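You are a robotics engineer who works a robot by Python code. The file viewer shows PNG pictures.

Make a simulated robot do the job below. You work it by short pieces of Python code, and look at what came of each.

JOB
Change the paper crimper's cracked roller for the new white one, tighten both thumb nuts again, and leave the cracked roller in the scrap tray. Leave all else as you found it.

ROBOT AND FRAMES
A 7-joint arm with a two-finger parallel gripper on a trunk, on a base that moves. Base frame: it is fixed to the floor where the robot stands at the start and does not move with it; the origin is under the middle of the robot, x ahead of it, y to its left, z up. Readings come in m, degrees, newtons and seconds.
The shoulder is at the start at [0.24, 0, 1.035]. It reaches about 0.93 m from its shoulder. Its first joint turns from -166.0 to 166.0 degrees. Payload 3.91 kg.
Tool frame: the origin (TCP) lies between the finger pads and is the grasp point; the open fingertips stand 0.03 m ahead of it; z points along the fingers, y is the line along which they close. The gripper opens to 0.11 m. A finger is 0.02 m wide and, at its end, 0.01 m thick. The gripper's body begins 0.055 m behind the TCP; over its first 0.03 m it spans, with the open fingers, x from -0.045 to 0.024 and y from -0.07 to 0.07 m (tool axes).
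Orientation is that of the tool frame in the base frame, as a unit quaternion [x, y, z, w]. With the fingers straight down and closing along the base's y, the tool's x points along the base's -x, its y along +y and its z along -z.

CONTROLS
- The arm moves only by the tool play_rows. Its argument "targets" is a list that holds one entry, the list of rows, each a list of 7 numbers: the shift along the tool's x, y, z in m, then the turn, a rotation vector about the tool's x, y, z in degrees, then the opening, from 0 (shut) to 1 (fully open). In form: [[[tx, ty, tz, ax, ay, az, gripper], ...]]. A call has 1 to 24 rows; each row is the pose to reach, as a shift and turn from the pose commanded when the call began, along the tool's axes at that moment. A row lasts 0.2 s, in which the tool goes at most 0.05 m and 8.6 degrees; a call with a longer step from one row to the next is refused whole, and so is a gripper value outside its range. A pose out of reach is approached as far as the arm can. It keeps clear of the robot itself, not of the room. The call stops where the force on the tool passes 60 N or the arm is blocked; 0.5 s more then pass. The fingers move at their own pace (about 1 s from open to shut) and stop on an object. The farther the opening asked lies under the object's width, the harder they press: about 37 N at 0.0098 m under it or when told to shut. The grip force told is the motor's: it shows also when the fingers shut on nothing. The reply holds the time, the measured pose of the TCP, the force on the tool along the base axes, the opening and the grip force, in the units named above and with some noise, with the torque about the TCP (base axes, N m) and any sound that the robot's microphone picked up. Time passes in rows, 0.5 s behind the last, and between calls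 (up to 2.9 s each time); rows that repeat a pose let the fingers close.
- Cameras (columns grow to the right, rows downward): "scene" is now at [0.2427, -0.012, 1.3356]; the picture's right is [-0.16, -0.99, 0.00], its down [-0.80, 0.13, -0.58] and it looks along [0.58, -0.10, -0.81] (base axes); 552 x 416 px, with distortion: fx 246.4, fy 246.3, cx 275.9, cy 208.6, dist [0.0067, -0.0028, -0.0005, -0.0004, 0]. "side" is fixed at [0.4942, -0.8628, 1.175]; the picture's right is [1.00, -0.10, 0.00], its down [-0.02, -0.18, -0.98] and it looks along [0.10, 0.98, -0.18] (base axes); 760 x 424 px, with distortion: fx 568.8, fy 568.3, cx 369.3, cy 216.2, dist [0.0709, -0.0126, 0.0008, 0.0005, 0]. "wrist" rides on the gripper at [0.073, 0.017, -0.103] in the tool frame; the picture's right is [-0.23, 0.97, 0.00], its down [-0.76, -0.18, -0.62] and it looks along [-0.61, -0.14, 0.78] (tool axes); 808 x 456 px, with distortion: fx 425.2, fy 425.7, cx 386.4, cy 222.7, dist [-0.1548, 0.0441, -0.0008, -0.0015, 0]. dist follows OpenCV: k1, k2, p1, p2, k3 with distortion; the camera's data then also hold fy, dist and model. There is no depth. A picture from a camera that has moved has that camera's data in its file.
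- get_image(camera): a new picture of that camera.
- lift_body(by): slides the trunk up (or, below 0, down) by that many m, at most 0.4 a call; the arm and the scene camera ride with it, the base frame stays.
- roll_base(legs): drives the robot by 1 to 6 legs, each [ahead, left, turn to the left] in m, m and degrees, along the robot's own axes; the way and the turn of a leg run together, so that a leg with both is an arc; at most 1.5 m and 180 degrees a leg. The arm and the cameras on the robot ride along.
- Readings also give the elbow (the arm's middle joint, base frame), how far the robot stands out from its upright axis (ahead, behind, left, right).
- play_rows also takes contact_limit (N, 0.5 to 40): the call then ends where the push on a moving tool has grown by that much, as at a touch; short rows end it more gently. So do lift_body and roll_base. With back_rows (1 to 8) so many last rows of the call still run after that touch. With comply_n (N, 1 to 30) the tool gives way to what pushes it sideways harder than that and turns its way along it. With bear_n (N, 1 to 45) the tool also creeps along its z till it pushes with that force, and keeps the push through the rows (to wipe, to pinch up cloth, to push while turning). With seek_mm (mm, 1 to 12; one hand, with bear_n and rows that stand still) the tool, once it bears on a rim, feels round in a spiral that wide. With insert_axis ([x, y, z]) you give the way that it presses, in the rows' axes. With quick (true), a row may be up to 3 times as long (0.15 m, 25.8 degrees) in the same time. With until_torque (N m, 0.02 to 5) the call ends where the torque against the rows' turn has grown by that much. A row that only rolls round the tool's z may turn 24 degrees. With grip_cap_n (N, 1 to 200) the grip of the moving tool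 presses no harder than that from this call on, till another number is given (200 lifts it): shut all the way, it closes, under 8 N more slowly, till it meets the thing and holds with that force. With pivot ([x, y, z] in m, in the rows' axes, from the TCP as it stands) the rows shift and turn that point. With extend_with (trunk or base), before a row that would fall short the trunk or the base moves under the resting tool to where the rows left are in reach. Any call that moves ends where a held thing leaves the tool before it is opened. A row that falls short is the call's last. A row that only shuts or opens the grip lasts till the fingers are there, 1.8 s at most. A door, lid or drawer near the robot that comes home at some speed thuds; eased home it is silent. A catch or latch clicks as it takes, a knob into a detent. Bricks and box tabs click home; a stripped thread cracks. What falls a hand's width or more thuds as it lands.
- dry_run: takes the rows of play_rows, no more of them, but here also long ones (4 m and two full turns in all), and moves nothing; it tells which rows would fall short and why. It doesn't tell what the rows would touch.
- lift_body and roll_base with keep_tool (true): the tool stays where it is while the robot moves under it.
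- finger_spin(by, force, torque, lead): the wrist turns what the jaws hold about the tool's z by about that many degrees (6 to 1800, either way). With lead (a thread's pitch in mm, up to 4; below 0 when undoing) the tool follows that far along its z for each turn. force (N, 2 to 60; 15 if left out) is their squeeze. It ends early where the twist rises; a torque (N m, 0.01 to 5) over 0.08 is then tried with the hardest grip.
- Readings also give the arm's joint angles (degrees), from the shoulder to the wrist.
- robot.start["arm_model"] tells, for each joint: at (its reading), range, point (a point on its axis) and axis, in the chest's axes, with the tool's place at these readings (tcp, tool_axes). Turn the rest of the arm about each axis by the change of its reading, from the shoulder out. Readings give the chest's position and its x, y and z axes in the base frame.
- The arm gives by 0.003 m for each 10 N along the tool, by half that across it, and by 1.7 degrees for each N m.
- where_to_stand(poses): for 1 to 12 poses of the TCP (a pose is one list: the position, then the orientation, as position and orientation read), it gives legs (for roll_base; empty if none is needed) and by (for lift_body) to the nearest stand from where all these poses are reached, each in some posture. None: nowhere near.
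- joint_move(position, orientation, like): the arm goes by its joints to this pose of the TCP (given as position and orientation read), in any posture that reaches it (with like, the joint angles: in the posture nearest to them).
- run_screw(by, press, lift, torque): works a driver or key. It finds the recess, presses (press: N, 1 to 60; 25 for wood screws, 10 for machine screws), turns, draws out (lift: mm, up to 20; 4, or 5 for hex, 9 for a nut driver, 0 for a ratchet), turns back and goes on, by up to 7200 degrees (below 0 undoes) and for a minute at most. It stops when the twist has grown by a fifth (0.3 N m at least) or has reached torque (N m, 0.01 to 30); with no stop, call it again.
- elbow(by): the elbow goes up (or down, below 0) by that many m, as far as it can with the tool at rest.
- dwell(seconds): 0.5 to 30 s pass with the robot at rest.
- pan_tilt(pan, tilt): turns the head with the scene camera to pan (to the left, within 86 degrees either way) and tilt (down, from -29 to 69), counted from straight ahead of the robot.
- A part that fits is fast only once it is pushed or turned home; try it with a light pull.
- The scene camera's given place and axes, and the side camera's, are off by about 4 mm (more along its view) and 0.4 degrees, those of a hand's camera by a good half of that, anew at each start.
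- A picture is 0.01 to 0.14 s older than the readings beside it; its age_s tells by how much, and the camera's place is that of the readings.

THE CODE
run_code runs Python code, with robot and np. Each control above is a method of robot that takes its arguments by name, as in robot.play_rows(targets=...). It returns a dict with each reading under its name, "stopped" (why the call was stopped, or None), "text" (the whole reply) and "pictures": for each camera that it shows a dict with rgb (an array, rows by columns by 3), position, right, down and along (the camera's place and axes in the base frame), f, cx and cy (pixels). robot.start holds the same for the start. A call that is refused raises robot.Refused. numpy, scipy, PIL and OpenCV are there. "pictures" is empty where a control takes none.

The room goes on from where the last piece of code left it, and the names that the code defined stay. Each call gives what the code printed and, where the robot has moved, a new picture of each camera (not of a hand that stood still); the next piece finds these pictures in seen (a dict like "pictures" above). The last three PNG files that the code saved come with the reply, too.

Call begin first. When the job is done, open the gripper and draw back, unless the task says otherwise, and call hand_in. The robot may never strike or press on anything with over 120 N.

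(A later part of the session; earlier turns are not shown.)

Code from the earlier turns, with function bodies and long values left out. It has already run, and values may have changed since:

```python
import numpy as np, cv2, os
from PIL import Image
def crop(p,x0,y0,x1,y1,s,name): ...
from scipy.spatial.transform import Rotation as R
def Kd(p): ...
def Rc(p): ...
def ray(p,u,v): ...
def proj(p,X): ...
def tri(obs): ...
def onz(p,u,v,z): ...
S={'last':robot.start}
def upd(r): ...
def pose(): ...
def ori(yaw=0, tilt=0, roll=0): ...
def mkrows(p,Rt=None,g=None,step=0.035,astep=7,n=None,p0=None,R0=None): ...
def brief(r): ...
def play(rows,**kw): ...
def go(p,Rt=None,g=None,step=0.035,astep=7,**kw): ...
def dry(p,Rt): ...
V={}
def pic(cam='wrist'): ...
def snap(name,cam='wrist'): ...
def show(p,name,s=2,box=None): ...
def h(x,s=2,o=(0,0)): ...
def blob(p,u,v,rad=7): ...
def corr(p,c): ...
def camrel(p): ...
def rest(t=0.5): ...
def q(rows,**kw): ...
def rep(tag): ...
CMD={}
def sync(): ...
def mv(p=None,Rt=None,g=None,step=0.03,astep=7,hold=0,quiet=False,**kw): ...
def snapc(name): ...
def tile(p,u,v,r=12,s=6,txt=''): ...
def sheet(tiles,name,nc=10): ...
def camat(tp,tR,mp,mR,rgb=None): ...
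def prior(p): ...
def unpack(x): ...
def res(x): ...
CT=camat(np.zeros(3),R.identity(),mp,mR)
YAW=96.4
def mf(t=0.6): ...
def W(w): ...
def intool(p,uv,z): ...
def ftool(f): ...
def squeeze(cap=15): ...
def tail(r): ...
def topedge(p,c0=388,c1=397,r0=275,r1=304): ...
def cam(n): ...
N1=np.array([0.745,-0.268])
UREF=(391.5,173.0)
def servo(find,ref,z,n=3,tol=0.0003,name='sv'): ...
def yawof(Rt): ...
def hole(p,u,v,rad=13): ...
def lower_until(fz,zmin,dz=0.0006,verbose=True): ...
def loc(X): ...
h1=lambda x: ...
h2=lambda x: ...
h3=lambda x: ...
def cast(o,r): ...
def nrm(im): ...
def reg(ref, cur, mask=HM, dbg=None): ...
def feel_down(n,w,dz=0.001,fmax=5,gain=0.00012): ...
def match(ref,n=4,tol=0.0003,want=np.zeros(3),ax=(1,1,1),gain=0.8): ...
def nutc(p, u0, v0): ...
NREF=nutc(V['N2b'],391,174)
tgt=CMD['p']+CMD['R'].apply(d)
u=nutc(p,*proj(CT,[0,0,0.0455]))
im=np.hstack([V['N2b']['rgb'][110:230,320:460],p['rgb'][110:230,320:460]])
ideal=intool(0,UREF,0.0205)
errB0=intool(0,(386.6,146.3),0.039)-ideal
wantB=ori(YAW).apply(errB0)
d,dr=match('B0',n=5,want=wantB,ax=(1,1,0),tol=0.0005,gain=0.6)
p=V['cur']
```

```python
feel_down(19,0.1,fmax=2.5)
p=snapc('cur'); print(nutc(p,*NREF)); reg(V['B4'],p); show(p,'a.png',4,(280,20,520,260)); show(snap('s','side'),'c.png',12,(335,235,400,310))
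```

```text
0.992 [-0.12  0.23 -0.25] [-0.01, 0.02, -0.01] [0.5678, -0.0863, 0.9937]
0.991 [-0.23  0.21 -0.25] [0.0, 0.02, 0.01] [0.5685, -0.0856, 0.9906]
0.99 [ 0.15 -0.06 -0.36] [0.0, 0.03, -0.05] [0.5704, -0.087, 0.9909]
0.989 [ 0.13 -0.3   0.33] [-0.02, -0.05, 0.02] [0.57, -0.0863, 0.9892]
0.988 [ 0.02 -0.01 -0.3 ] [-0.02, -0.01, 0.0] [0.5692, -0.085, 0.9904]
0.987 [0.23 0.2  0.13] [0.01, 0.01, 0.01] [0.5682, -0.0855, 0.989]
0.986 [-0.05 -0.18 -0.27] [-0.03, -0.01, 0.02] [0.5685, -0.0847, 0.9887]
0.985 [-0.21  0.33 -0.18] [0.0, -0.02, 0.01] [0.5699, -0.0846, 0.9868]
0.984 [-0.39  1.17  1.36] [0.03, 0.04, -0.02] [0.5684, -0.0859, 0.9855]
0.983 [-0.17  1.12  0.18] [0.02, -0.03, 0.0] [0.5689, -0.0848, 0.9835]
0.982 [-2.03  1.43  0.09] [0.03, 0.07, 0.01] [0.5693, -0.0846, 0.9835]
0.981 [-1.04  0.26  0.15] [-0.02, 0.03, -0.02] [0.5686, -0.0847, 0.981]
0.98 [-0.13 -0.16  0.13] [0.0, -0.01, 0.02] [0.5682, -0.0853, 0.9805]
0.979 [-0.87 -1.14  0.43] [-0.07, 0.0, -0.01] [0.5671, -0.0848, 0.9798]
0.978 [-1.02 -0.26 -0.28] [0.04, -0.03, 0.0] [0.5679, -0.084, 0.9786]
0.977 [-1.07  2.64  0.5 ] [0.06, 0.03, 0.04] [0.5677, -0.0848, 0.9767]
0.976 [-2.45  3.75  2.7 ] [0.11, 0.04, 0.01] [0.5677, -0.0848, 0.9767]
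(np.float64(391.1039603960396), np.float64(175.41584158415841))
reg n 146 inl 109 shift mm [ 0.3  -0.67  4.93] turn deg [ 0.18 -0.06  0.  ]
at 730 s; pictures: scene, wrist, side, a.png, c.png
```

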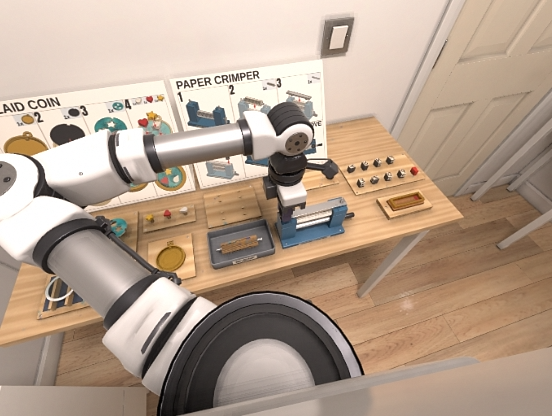

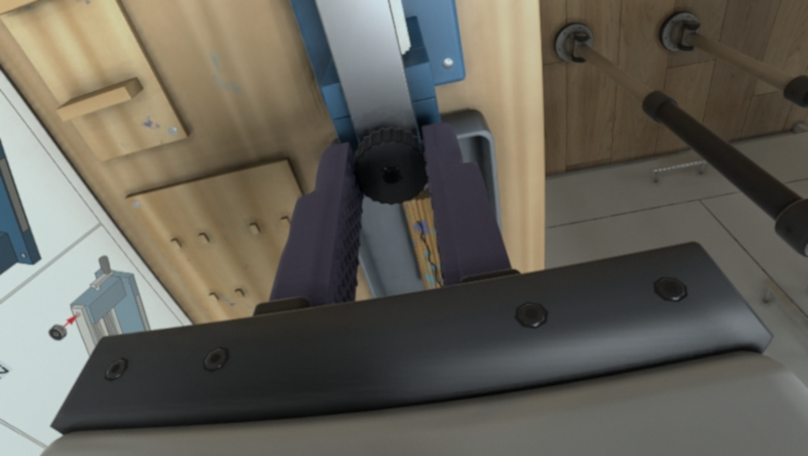

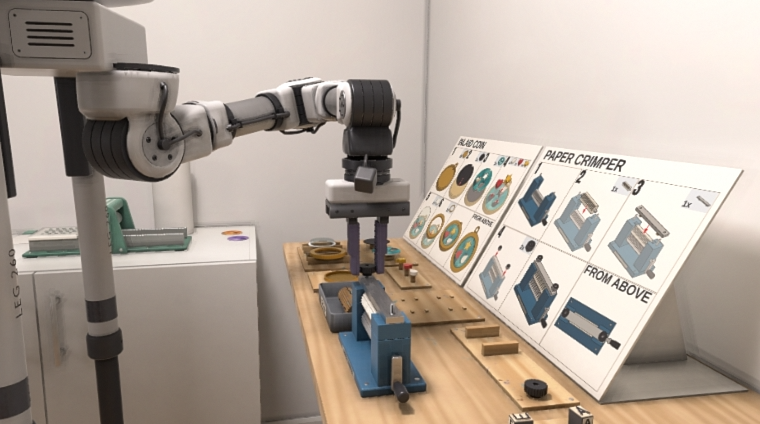

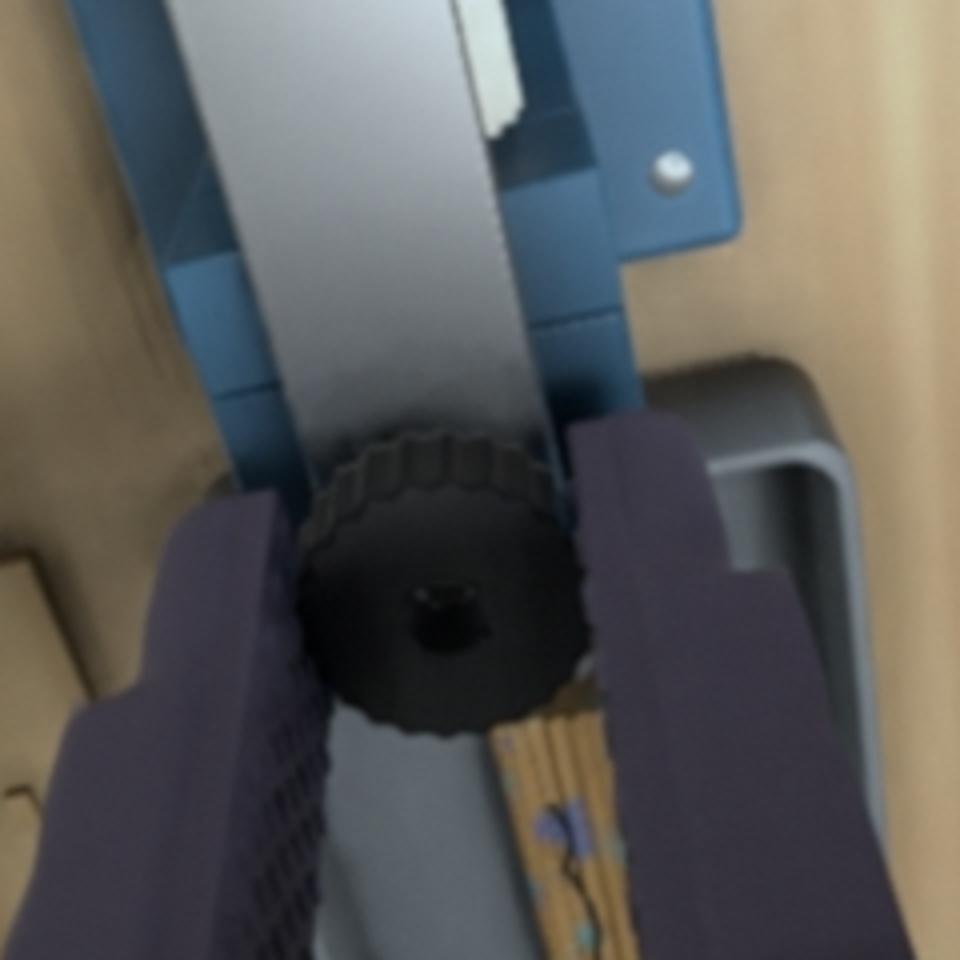

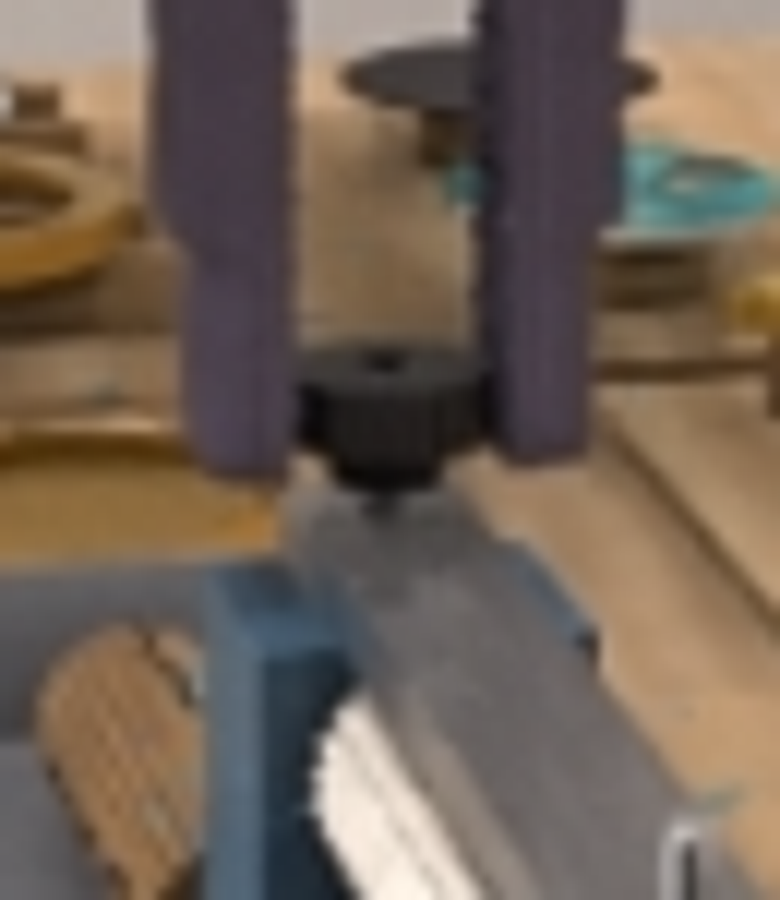

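```python
def null(n=4,gain=0.00012,tol=0.7):
    for i in range(n):
        f=mf(0.6); print('  f',np.round(f,2),S['last']['wrist_torque'],S['last']['position'])
        if np.linalg.norm(f[:2])<tol: break
        mv(CMD['p']+np.r_[f[:2]*gain,0],quiet=True)
    return f
null()
feel_down(3,0.1,dz=0.0005,fmax=3.5)
null()
p=snapc('cur'); print(nutc(p,*NREF)); reg(V['B4'],p)
```

```text
f [-0.3   0.41  2.81] [0.03, 0.07, -0.01] [0.5677, -0.0847, 0.9767]
0.9755 [-0.08  0.3   5.36] [0.06, 0.07, 0.0] [0.5677, -0.0847, 0.9767]
  f [0.16 0.39 5.38] [0.05, 0.12, 0.01] [0.5677, -0.0847, 0.9767]
(np.float64(391.0980392156863), np.float64(175.37254901960785))
reg n 147 inl 106 shift mm [ 0.24 -0.63  4.96] turn deg [ 0.14 -0.08  0.01]
at 734 s; pictures: scene, wrist, side
```

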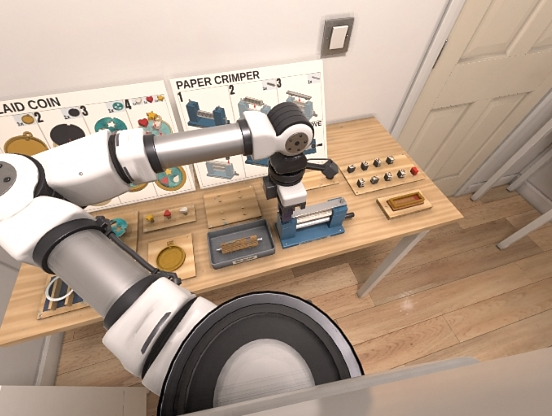

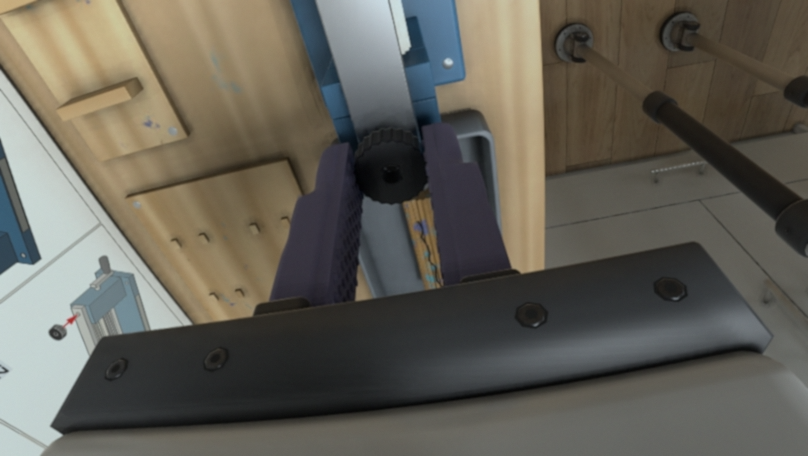

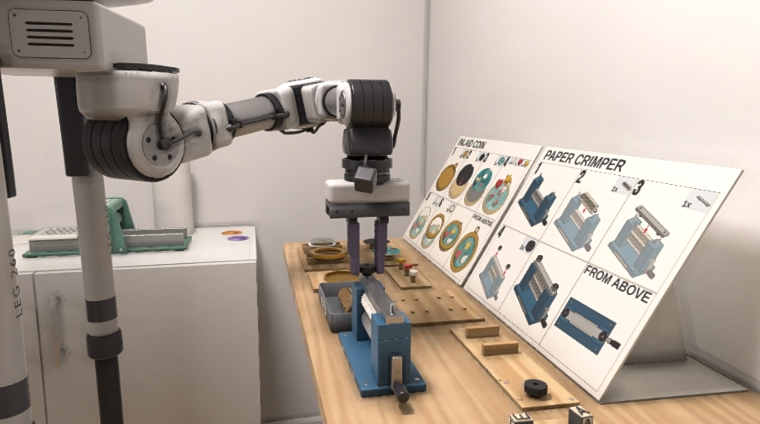

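```python
def turn(deg,dz=0.0,**kw):
    r=mv(CMD['p']-[0,0,dz],CMD['R']*R.from_euler('z',deg,degrees=True),quiet=True,**kw)
    extra=[l for l in r['text'].split('\n') if not l.startswith(('clock','position','orientation','force:','wrist_torque','gripper_width','grasp_force','joint','elbow','trunk travel','robot x','stands out','chest ','head pan'))]
    print(round(yawof(CMD['R']),1),'T',r['wrist_torque'],'F',r['force'],r['position'],r['gripper_width'],extra); return r
mv(CMD['p']+[0,0,0.0004],quiet=True)
for i in range(3):
    r=turn(-30,until_torque=0.12)
    if r['stopped']: break
if not r['stopped']:
  for i in range(6):
    r=turn(30,dz=0.00008,until_torque=0.12)
    if r['stopped']: break
print(mf()); p=snapc('cur'); show(p,'a.png',4,(280,20,520,260)); show(snap('s','side'),'c.png',12,(335,235,400,310))
```

```text
735.0 | [0.5678, -0.0852, 0.9773] | [0.764, -0.646, 0.002, 0.0] | [0.6, -2.9, 0.2] | [0.0, 0.01, 0.02] | 0.0242 | 18.4 | [-53.9, 99.5, 83.7, 134.6, 78.9, 87.6, -0.8] | stopped: stopped in row 3: the torque grew by the amount asked; the commanded pose is now the measured one
   > joints allow a turn about the tool's z of: [170.0, -170.0]
   > stopped in row 3: the torque grew by the amount asked; the commanded pose is now the measured one
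   reading-cmd mm [0. 0. 0.] deg [0. 0. 0.]
99.6 T [0.0, 0.01, 0.02] F [0.6, -2.9, 0.2] [0.5678, -0.0852, 0.9773] 0.0242 ['stopped in row 3: the torque grew by the amount asked; the commanded pose is now the measured one']
[ 0.05 -2.9   0.23]
at 736 s; pictures: scene, wrist, side, a.png, c.png
```

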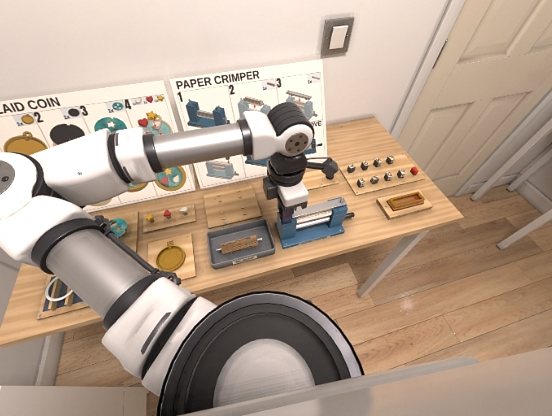

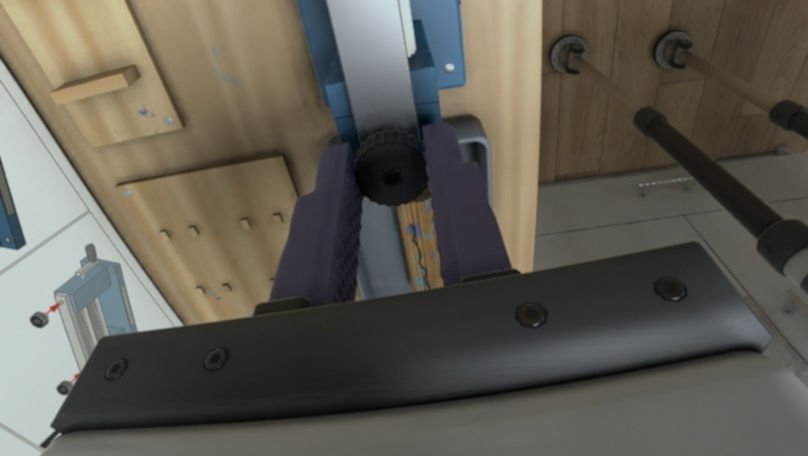

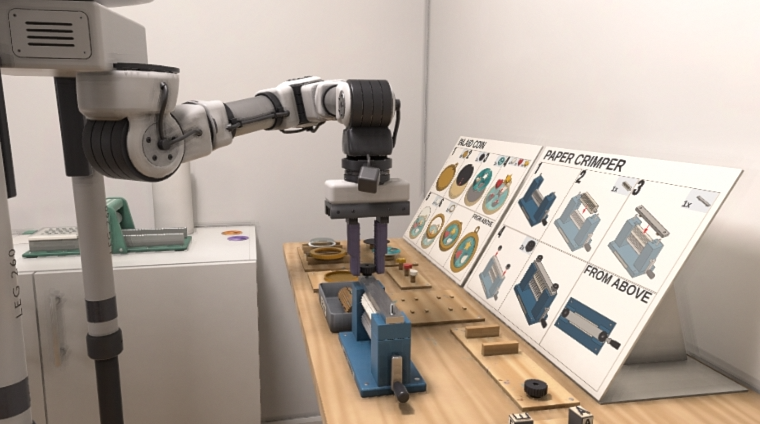

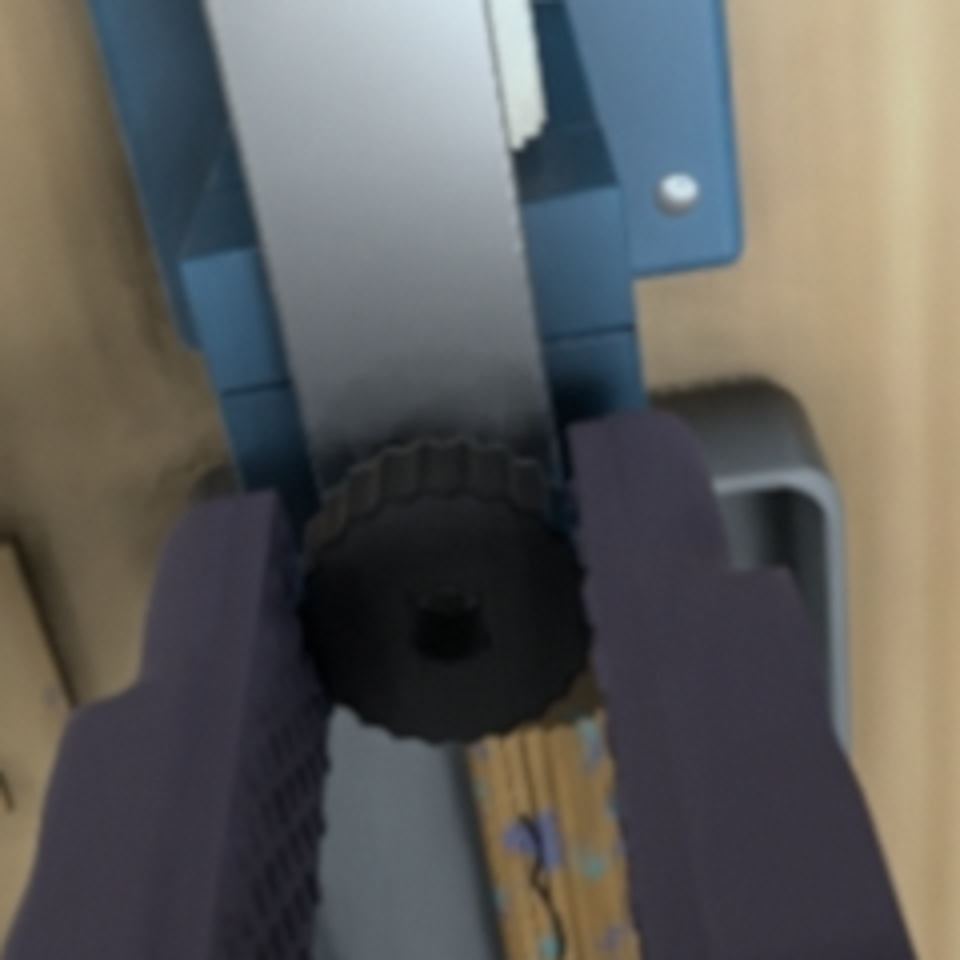

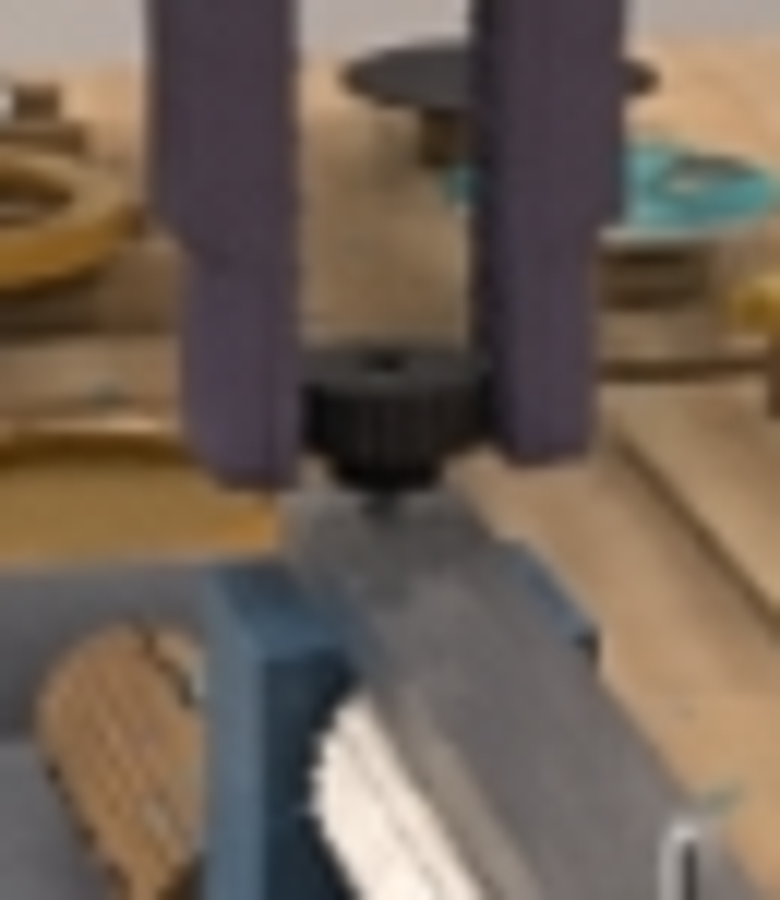

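```python
null()
for i in range(5):
    r=turn(6,dz=0.00003,until_torque=0.12,astep=3)
    if r['stopped']: break
print(mf()); p=snapc('cur'); show(p,'a.png',4,(280,20,520,260)); show(snap('s','side'),'c.png',12,(335,235,400,310))
```

```text
f [-0.12 -3.32  0.19] [-0.02, -0.15, -0.01] [0.5678, -0.0852, 0.9773]
  f [ 0.14 -0.63  0.15] [0.03, -0.06, 0.01] [0.5678, -0.0852, 0.9773]
93.6 T [-0.03, -0.22, 0.04] F [2.7, -0.7, -0.4] [0.5679, -0.0852, 0.9774] 0.0242 []
87.6 T [-0.01, -0.01, 0.03] F [-0.1, 0.4, 2.8] [0.5678, -0.0852, 0.9773] 0.0242 []
81.6 T [-0.01, -0.02, 0.03] F [2.7, -0.7, -0.4] [0.5677, -0.0852, 0.9773] 0.0242 []
75.6 T [0.0, 0.05, 0.02] F [1.1, -0.6, -0.3] [0.5677, -0.0852, 0.9773] 0.0242 []
69.6 T [0.01, 0.03, 0.02] F [-0.5, -0.8, 2.6] [0.5677, -0.0852, 0.9773] 0.0242 []
[-0.39  0.1   2.31]
at 742 s; pictures: scene, wrist, side, a.png, c.png
```

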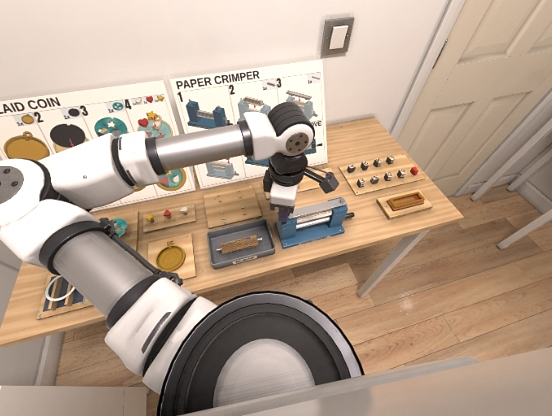

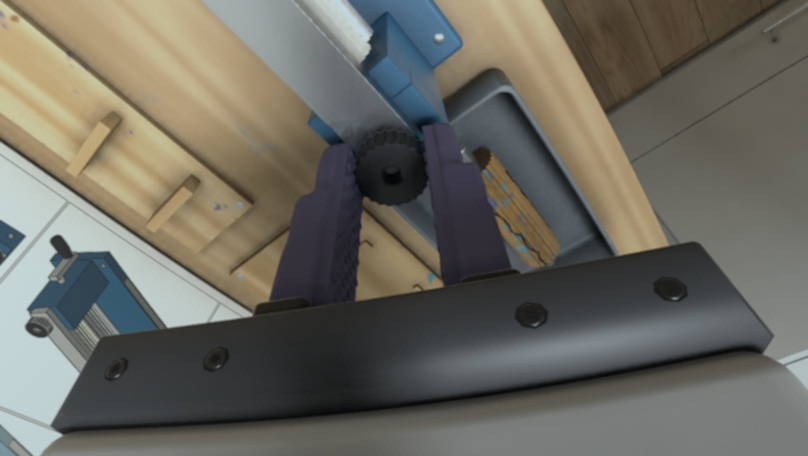

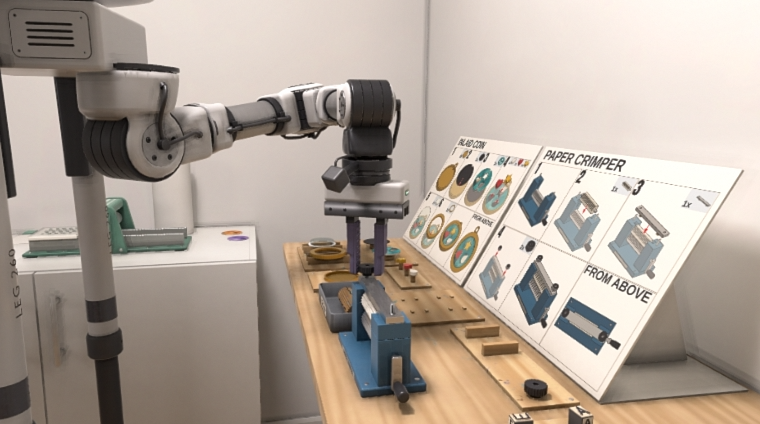

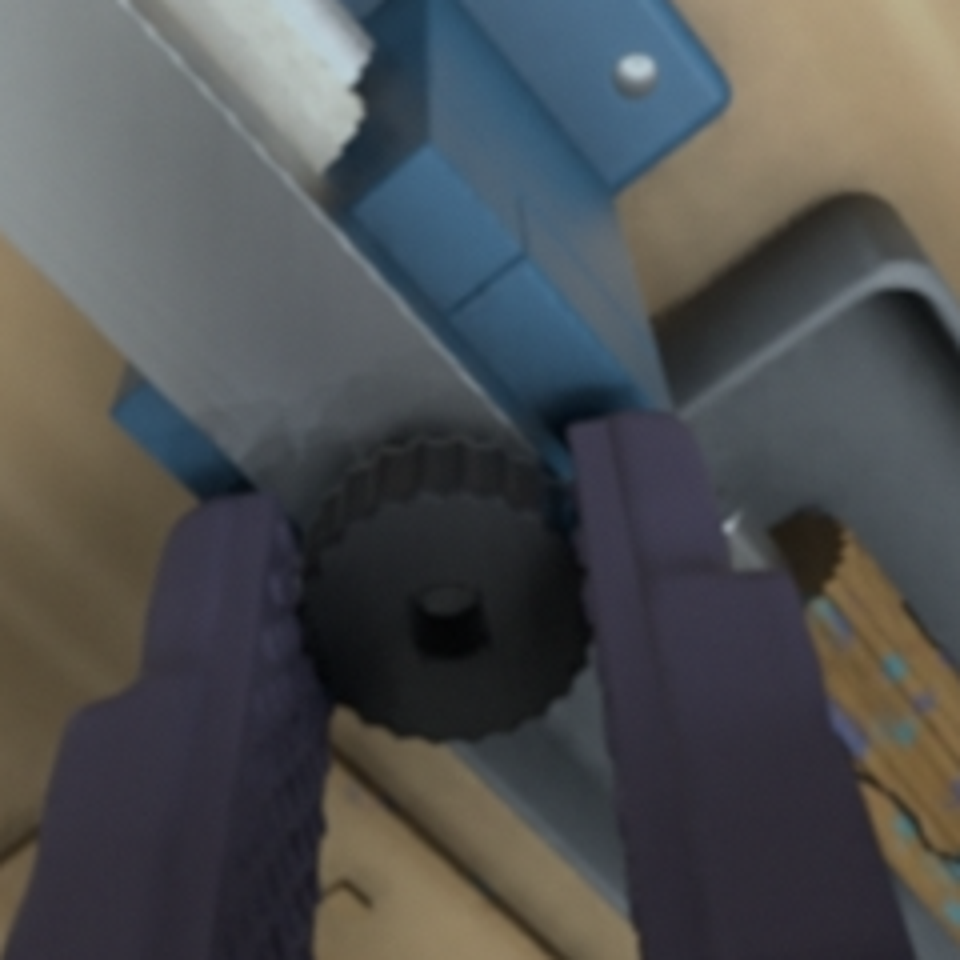

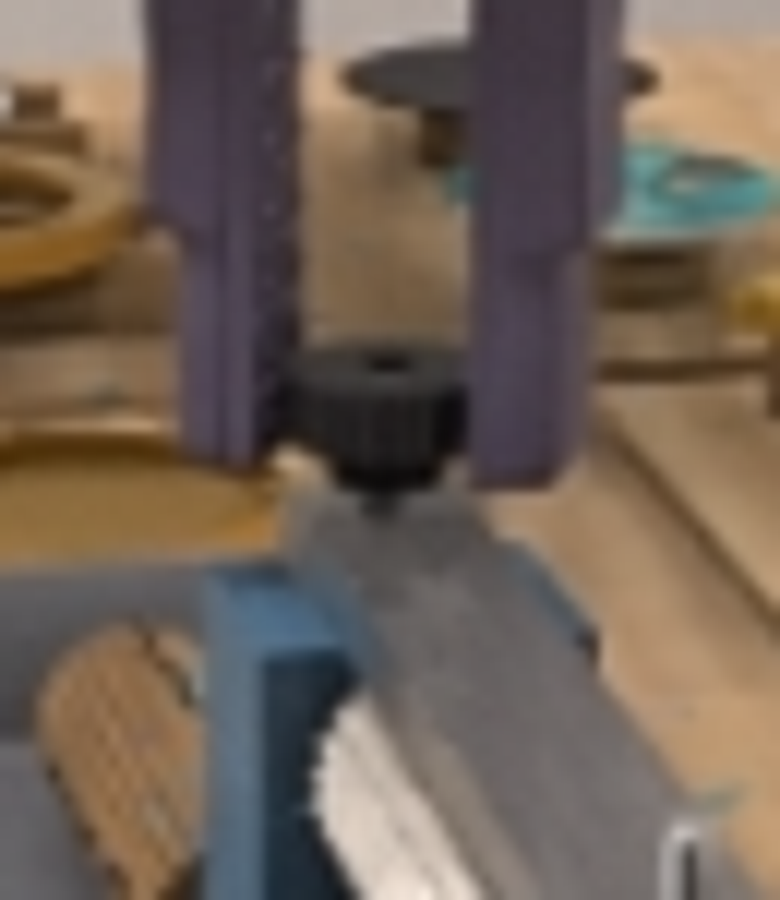

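```python
for i in range(3):
    r=turn(25,dz=0.00007,until_torque=0.12,astep=5)
    if r['stopped']: break
print(mf())
z0=CMD['p'].copy()
for i in range(3):
    mv(CMD['p']+[0,0,0.0006],hold=2,quiet=True); f=mf(); print(f,S['last']['position'])
    if f[2]<-3: break
mv(z0+[0,0,0.0003],quiet=True); print(mf())
```

```text
44.6 T [0.01, 0.01, 0.02] F [0.0, -0.1, 0.3] [0.5676, -0.0851, 0.9772] 0.0242 []
19.6 T [-0.06, -0.04, 0.04] F [-2.9, 2.6, 2.3] [0.5675, -0.0849, 0.9771] 0.0242 []
354.6 T [-0.04, -0.02, 0.03] F [0.9, 0.2, 0.7] [0.5675, -0.0847, 0.9771] 0.0242 []
[ 0.39 -0.32  0.37]
[-0.32 -0.13 -3.02] [0.5675, -0.0847, 0.9771]
[-0.21 -0.08 -0.37]
at 749 s; pictures: scene, wrist, side
```

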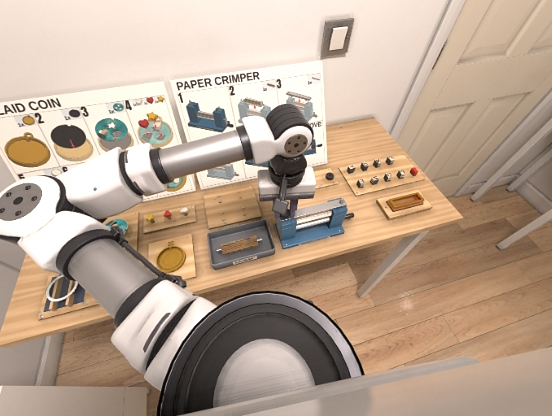

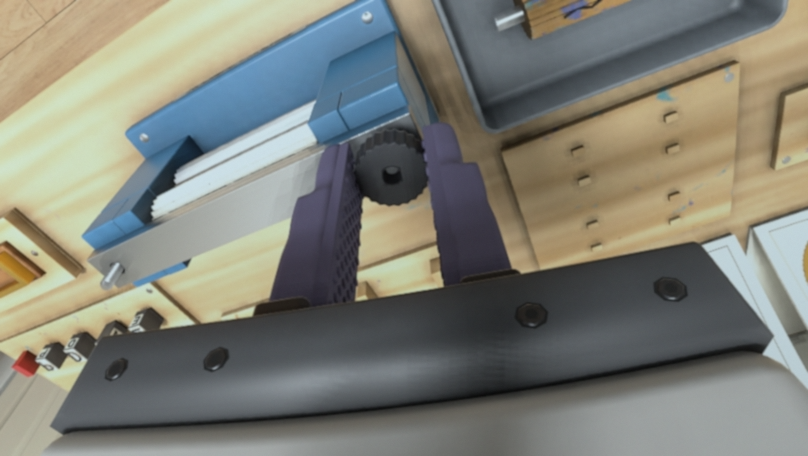

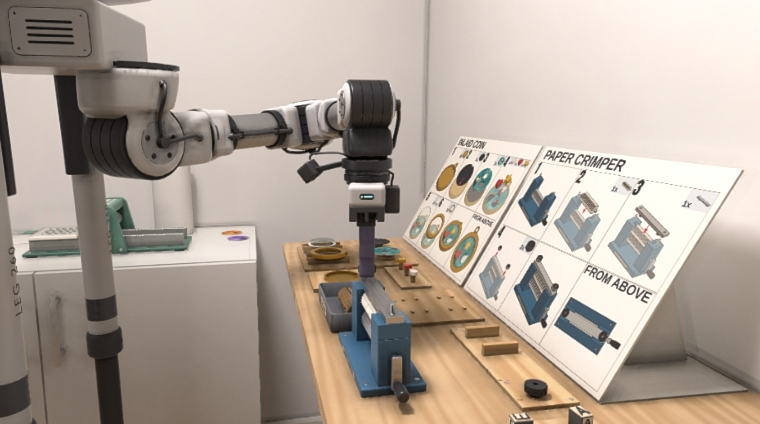

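```python
mv(g=W(0.036),hold=2,quiet=True)
mv(Rt=ori(YAW),quiet=True); mv(Rt=ori(YAW+60),quiet=True)
r=upd(robot.finger_spin(by=1080,force=15,lead=1.0)); tail(r)
rest(); p=snap('cur'); show(p,'a.png',4,(280,60,520,300)); show(snap('s','side'),'c.png',12,(335,235,400,310))
```

```text
816.7 | [0.5684, -0.0856, 0.9732] | [0.209, 0.978, 0.008, -0.001] | [0.8, 0.0, -0.2] | [-0.01, -0.02, 0.0] | 0.0395 | 0.0 | [-52.9, 97.5, 83.7, 134.5, 80.4, 90.0, 122.2] | stopped: None
   > mean force: [-0.04, -0.08, -0.23]
   > fingers rolled: 1080.0
   > strokes: 7
at 817 s; pictures: scene, wrist, side, a.png, c.png
```

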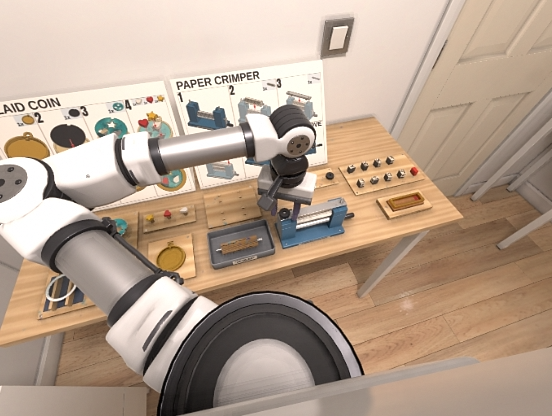

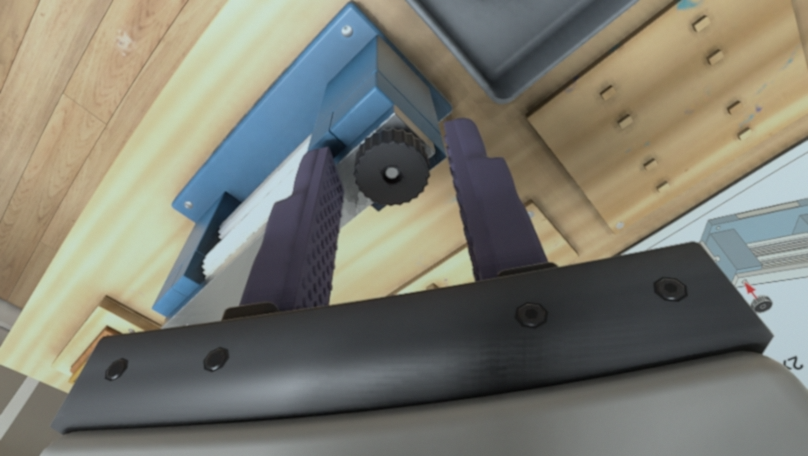

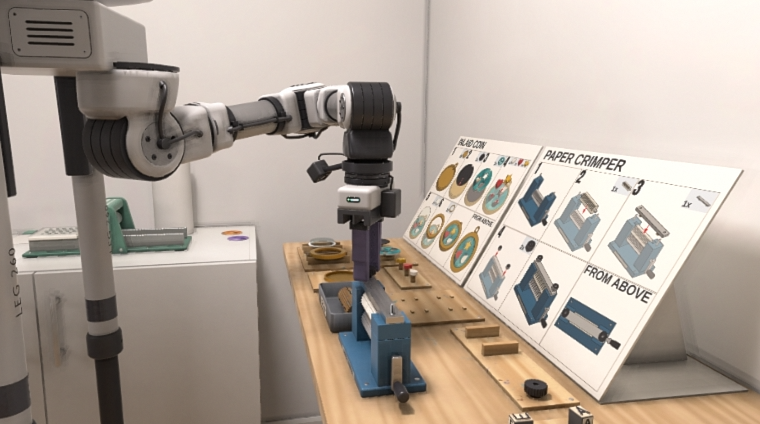

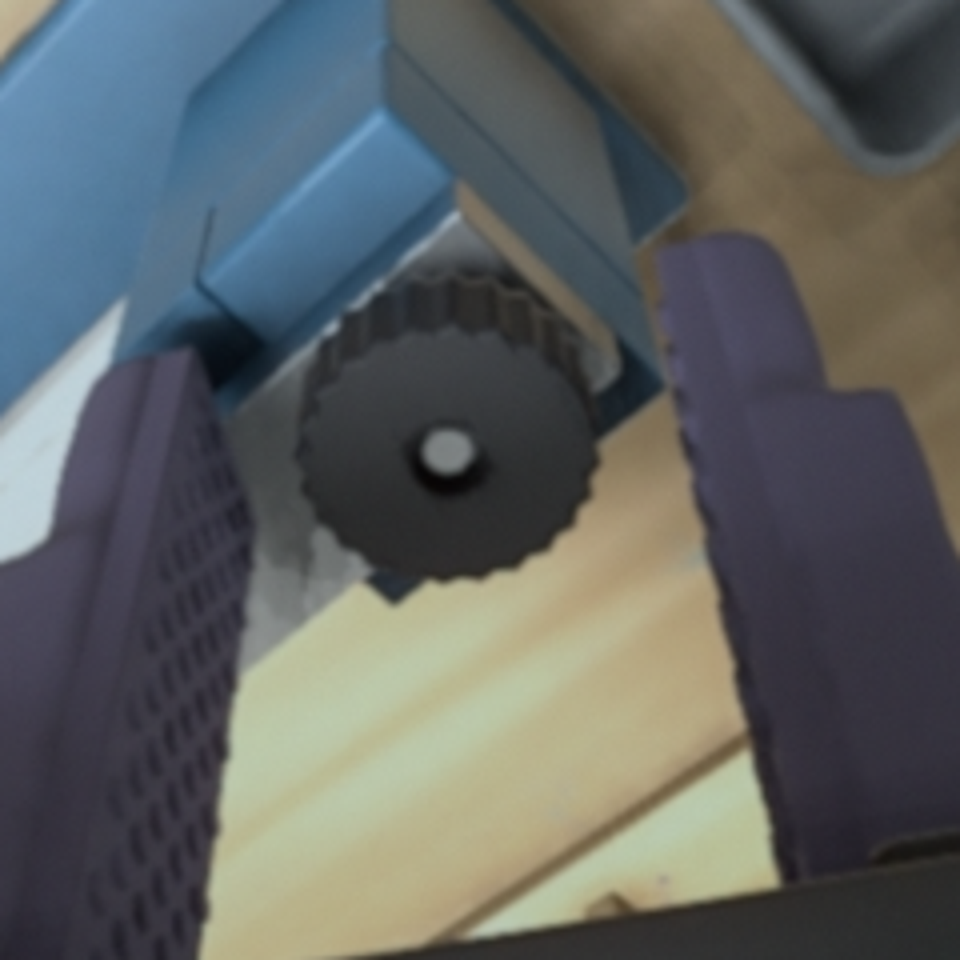

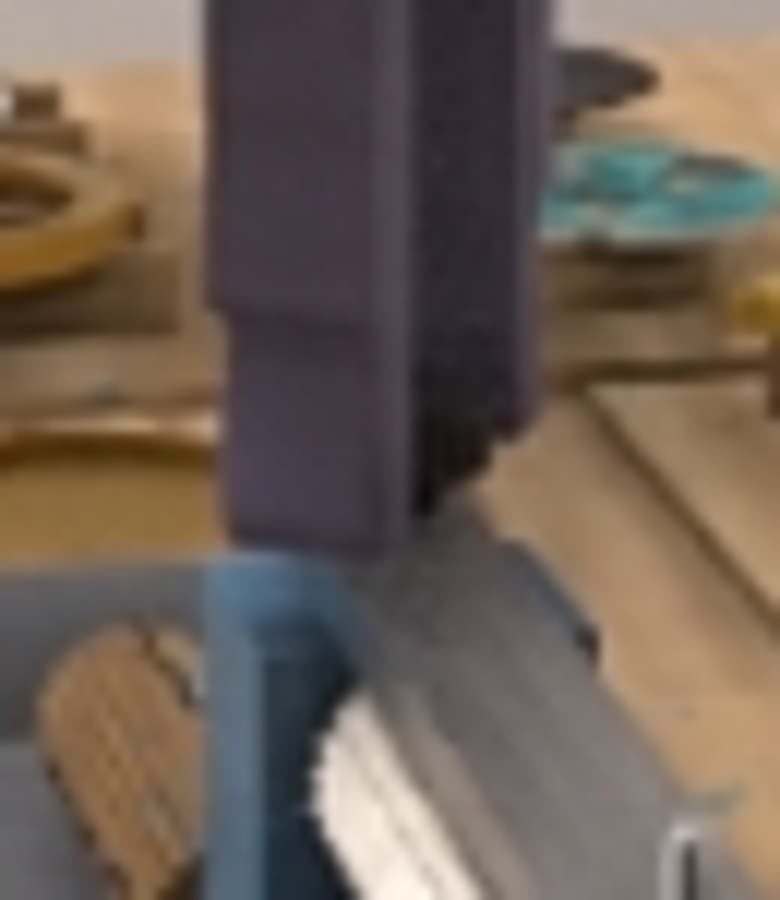

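```python
sync(); S['g']=W(0.04)
mv(CMD['p']+[0,0,0.037],step=0.008,quiet=True)
mv([0.5685,-0.0853,1.01],ori(40),quiet=True); mv([0.5685,-0.0853,1.01],ori(YAW),quiet=True)
rest(); print((pose()[1]*CMD['R'].inv()).as_rotvec(degrees=True))
mv([*N1,1.01],quiet=True); mv([*N1,0.91],step=0.02,quiet=True)
p=snapc('cur'); u=nutc(p,*proj(CT,[0,0,0.047])); print(u,intool(0,u,0.047)*1000); show(p,'a.png',3,(230,0,560,310)); brief(S['last'])
```

```text
[-0.0673 -0.2472  0.0855]
(np.float64(392.8666666666667), np.float64(139.3230769230769)) [-1.585   0.9199 47.    ]
828.5 | [0.7479, -0.2694, 0.9117] | [0.746, -0.666, 0.002, -0.001] | [0.5, 0.0, 0.1] | [0.02, 0.0, 0.01] | 0.0395 | 0.1 | [-14.2, 98.1, 100.5, 86.2, 81.2, 80.1, 13.0] | stopped: None
   > mean force: [0.08, -0.38, 0.04]
at 828 s; pictures: scene, wrist, side, a.png
```

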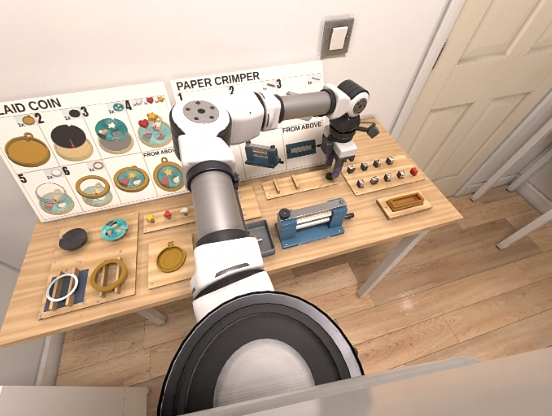

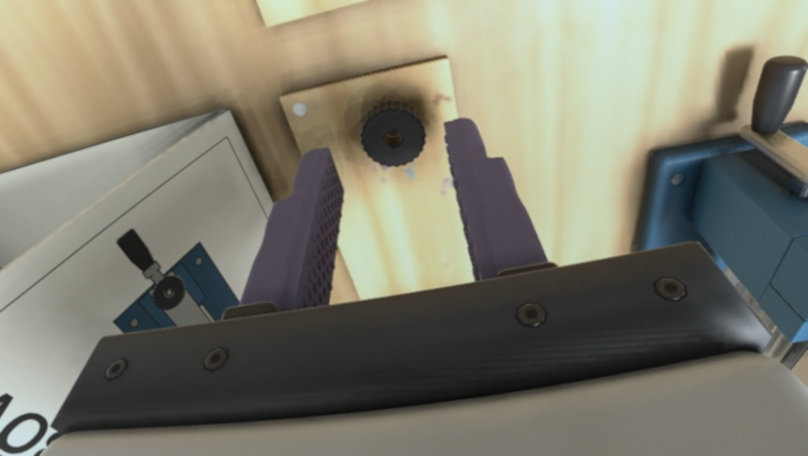

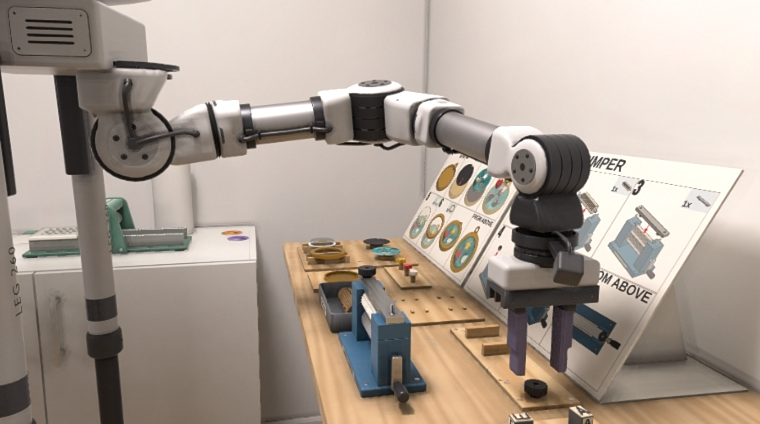

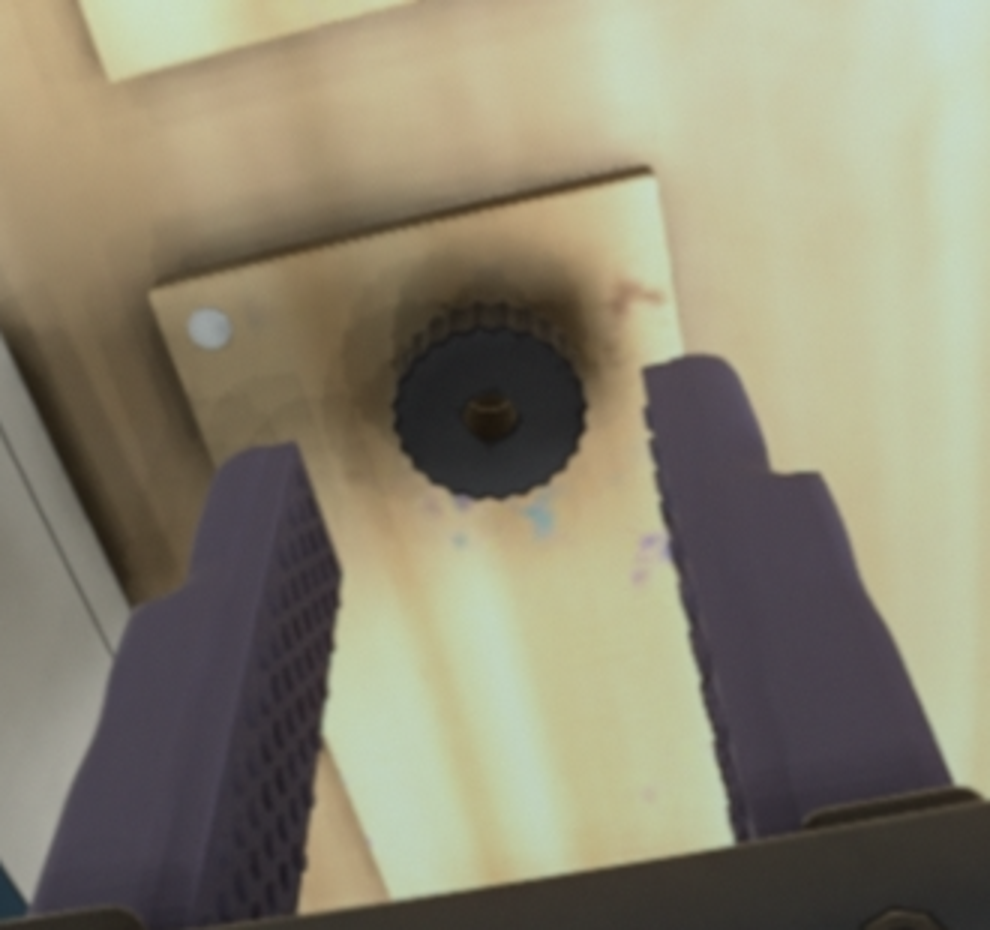

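```python
mv([*(CMD['p']+CMD['R'].apply([-0.0005,0.0005,0]))[:2],0.8835],step=0.004,contact_limit=3,quiet=True)
for i in range(7):
    p=snapc('cur'); d,dr=reg(V['N1b'],p); u=nutc(p,*NREF); print(u)
    if abs(u[1]-175.5)<0.8 and abs(u[0]-391.3)<2.5 and abs(d[2])<0.0006: break
    mv(CMD['p']-0.6*d,quiet=True)
show(p,'a.png',4,(280,60,520,300))
```

```text
reg n 36 inl 29 shift mm [-2.34  1.95  2.53] turn deg [-0.09 -0.19 -0.09]
(np.float64(383.9008620689655), np.float64(167.66379310344828))
reg n 41 inl 33 shift mm [-0.01  0.57  1.21] turn deg [-0.06 -0.16 -0.08]
(np.float64(390.9316239316239), np.float64(172.5897435897436))
reg n 42 inl 41 shift mm [-0.19 -0.44  0.17] turn deg [-0.07 -0.16 -0.09]
(np.float64(390.9059829059829), np.float64(176.39316239316238))
reg n 42 inl 41 shift mm [-0.18 -0.42  0.19] turn deg [-0.06 -0.16 -0.08]
(np.float64(390.88793103448273), np.float64(176.40086206896552))
reg n 42 inl 41 shift mm [-0.18 -0.41  0.18] turn deg [-0.07 -0.16 -0.08]
(np.float64(390.9220779220779), np.float64(176.35064935064935))
reg n 42 inl 41 shift mm [-0.18 -0.41  0.18] turn deg [-0.06 -0.16 -0.08]
(np.float64(390.9429824561403), np.float64(176.39473684210526))
reg n 42 inl 41 shift mm [-0.18 -0.42  0.19] turn deg [-0.08 -0.15 -0.09]
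(np.float64(390.9830508474576), np.float64(176.38983050847457))
at 837 s; pictures: scene, wrist, side, a.png
```

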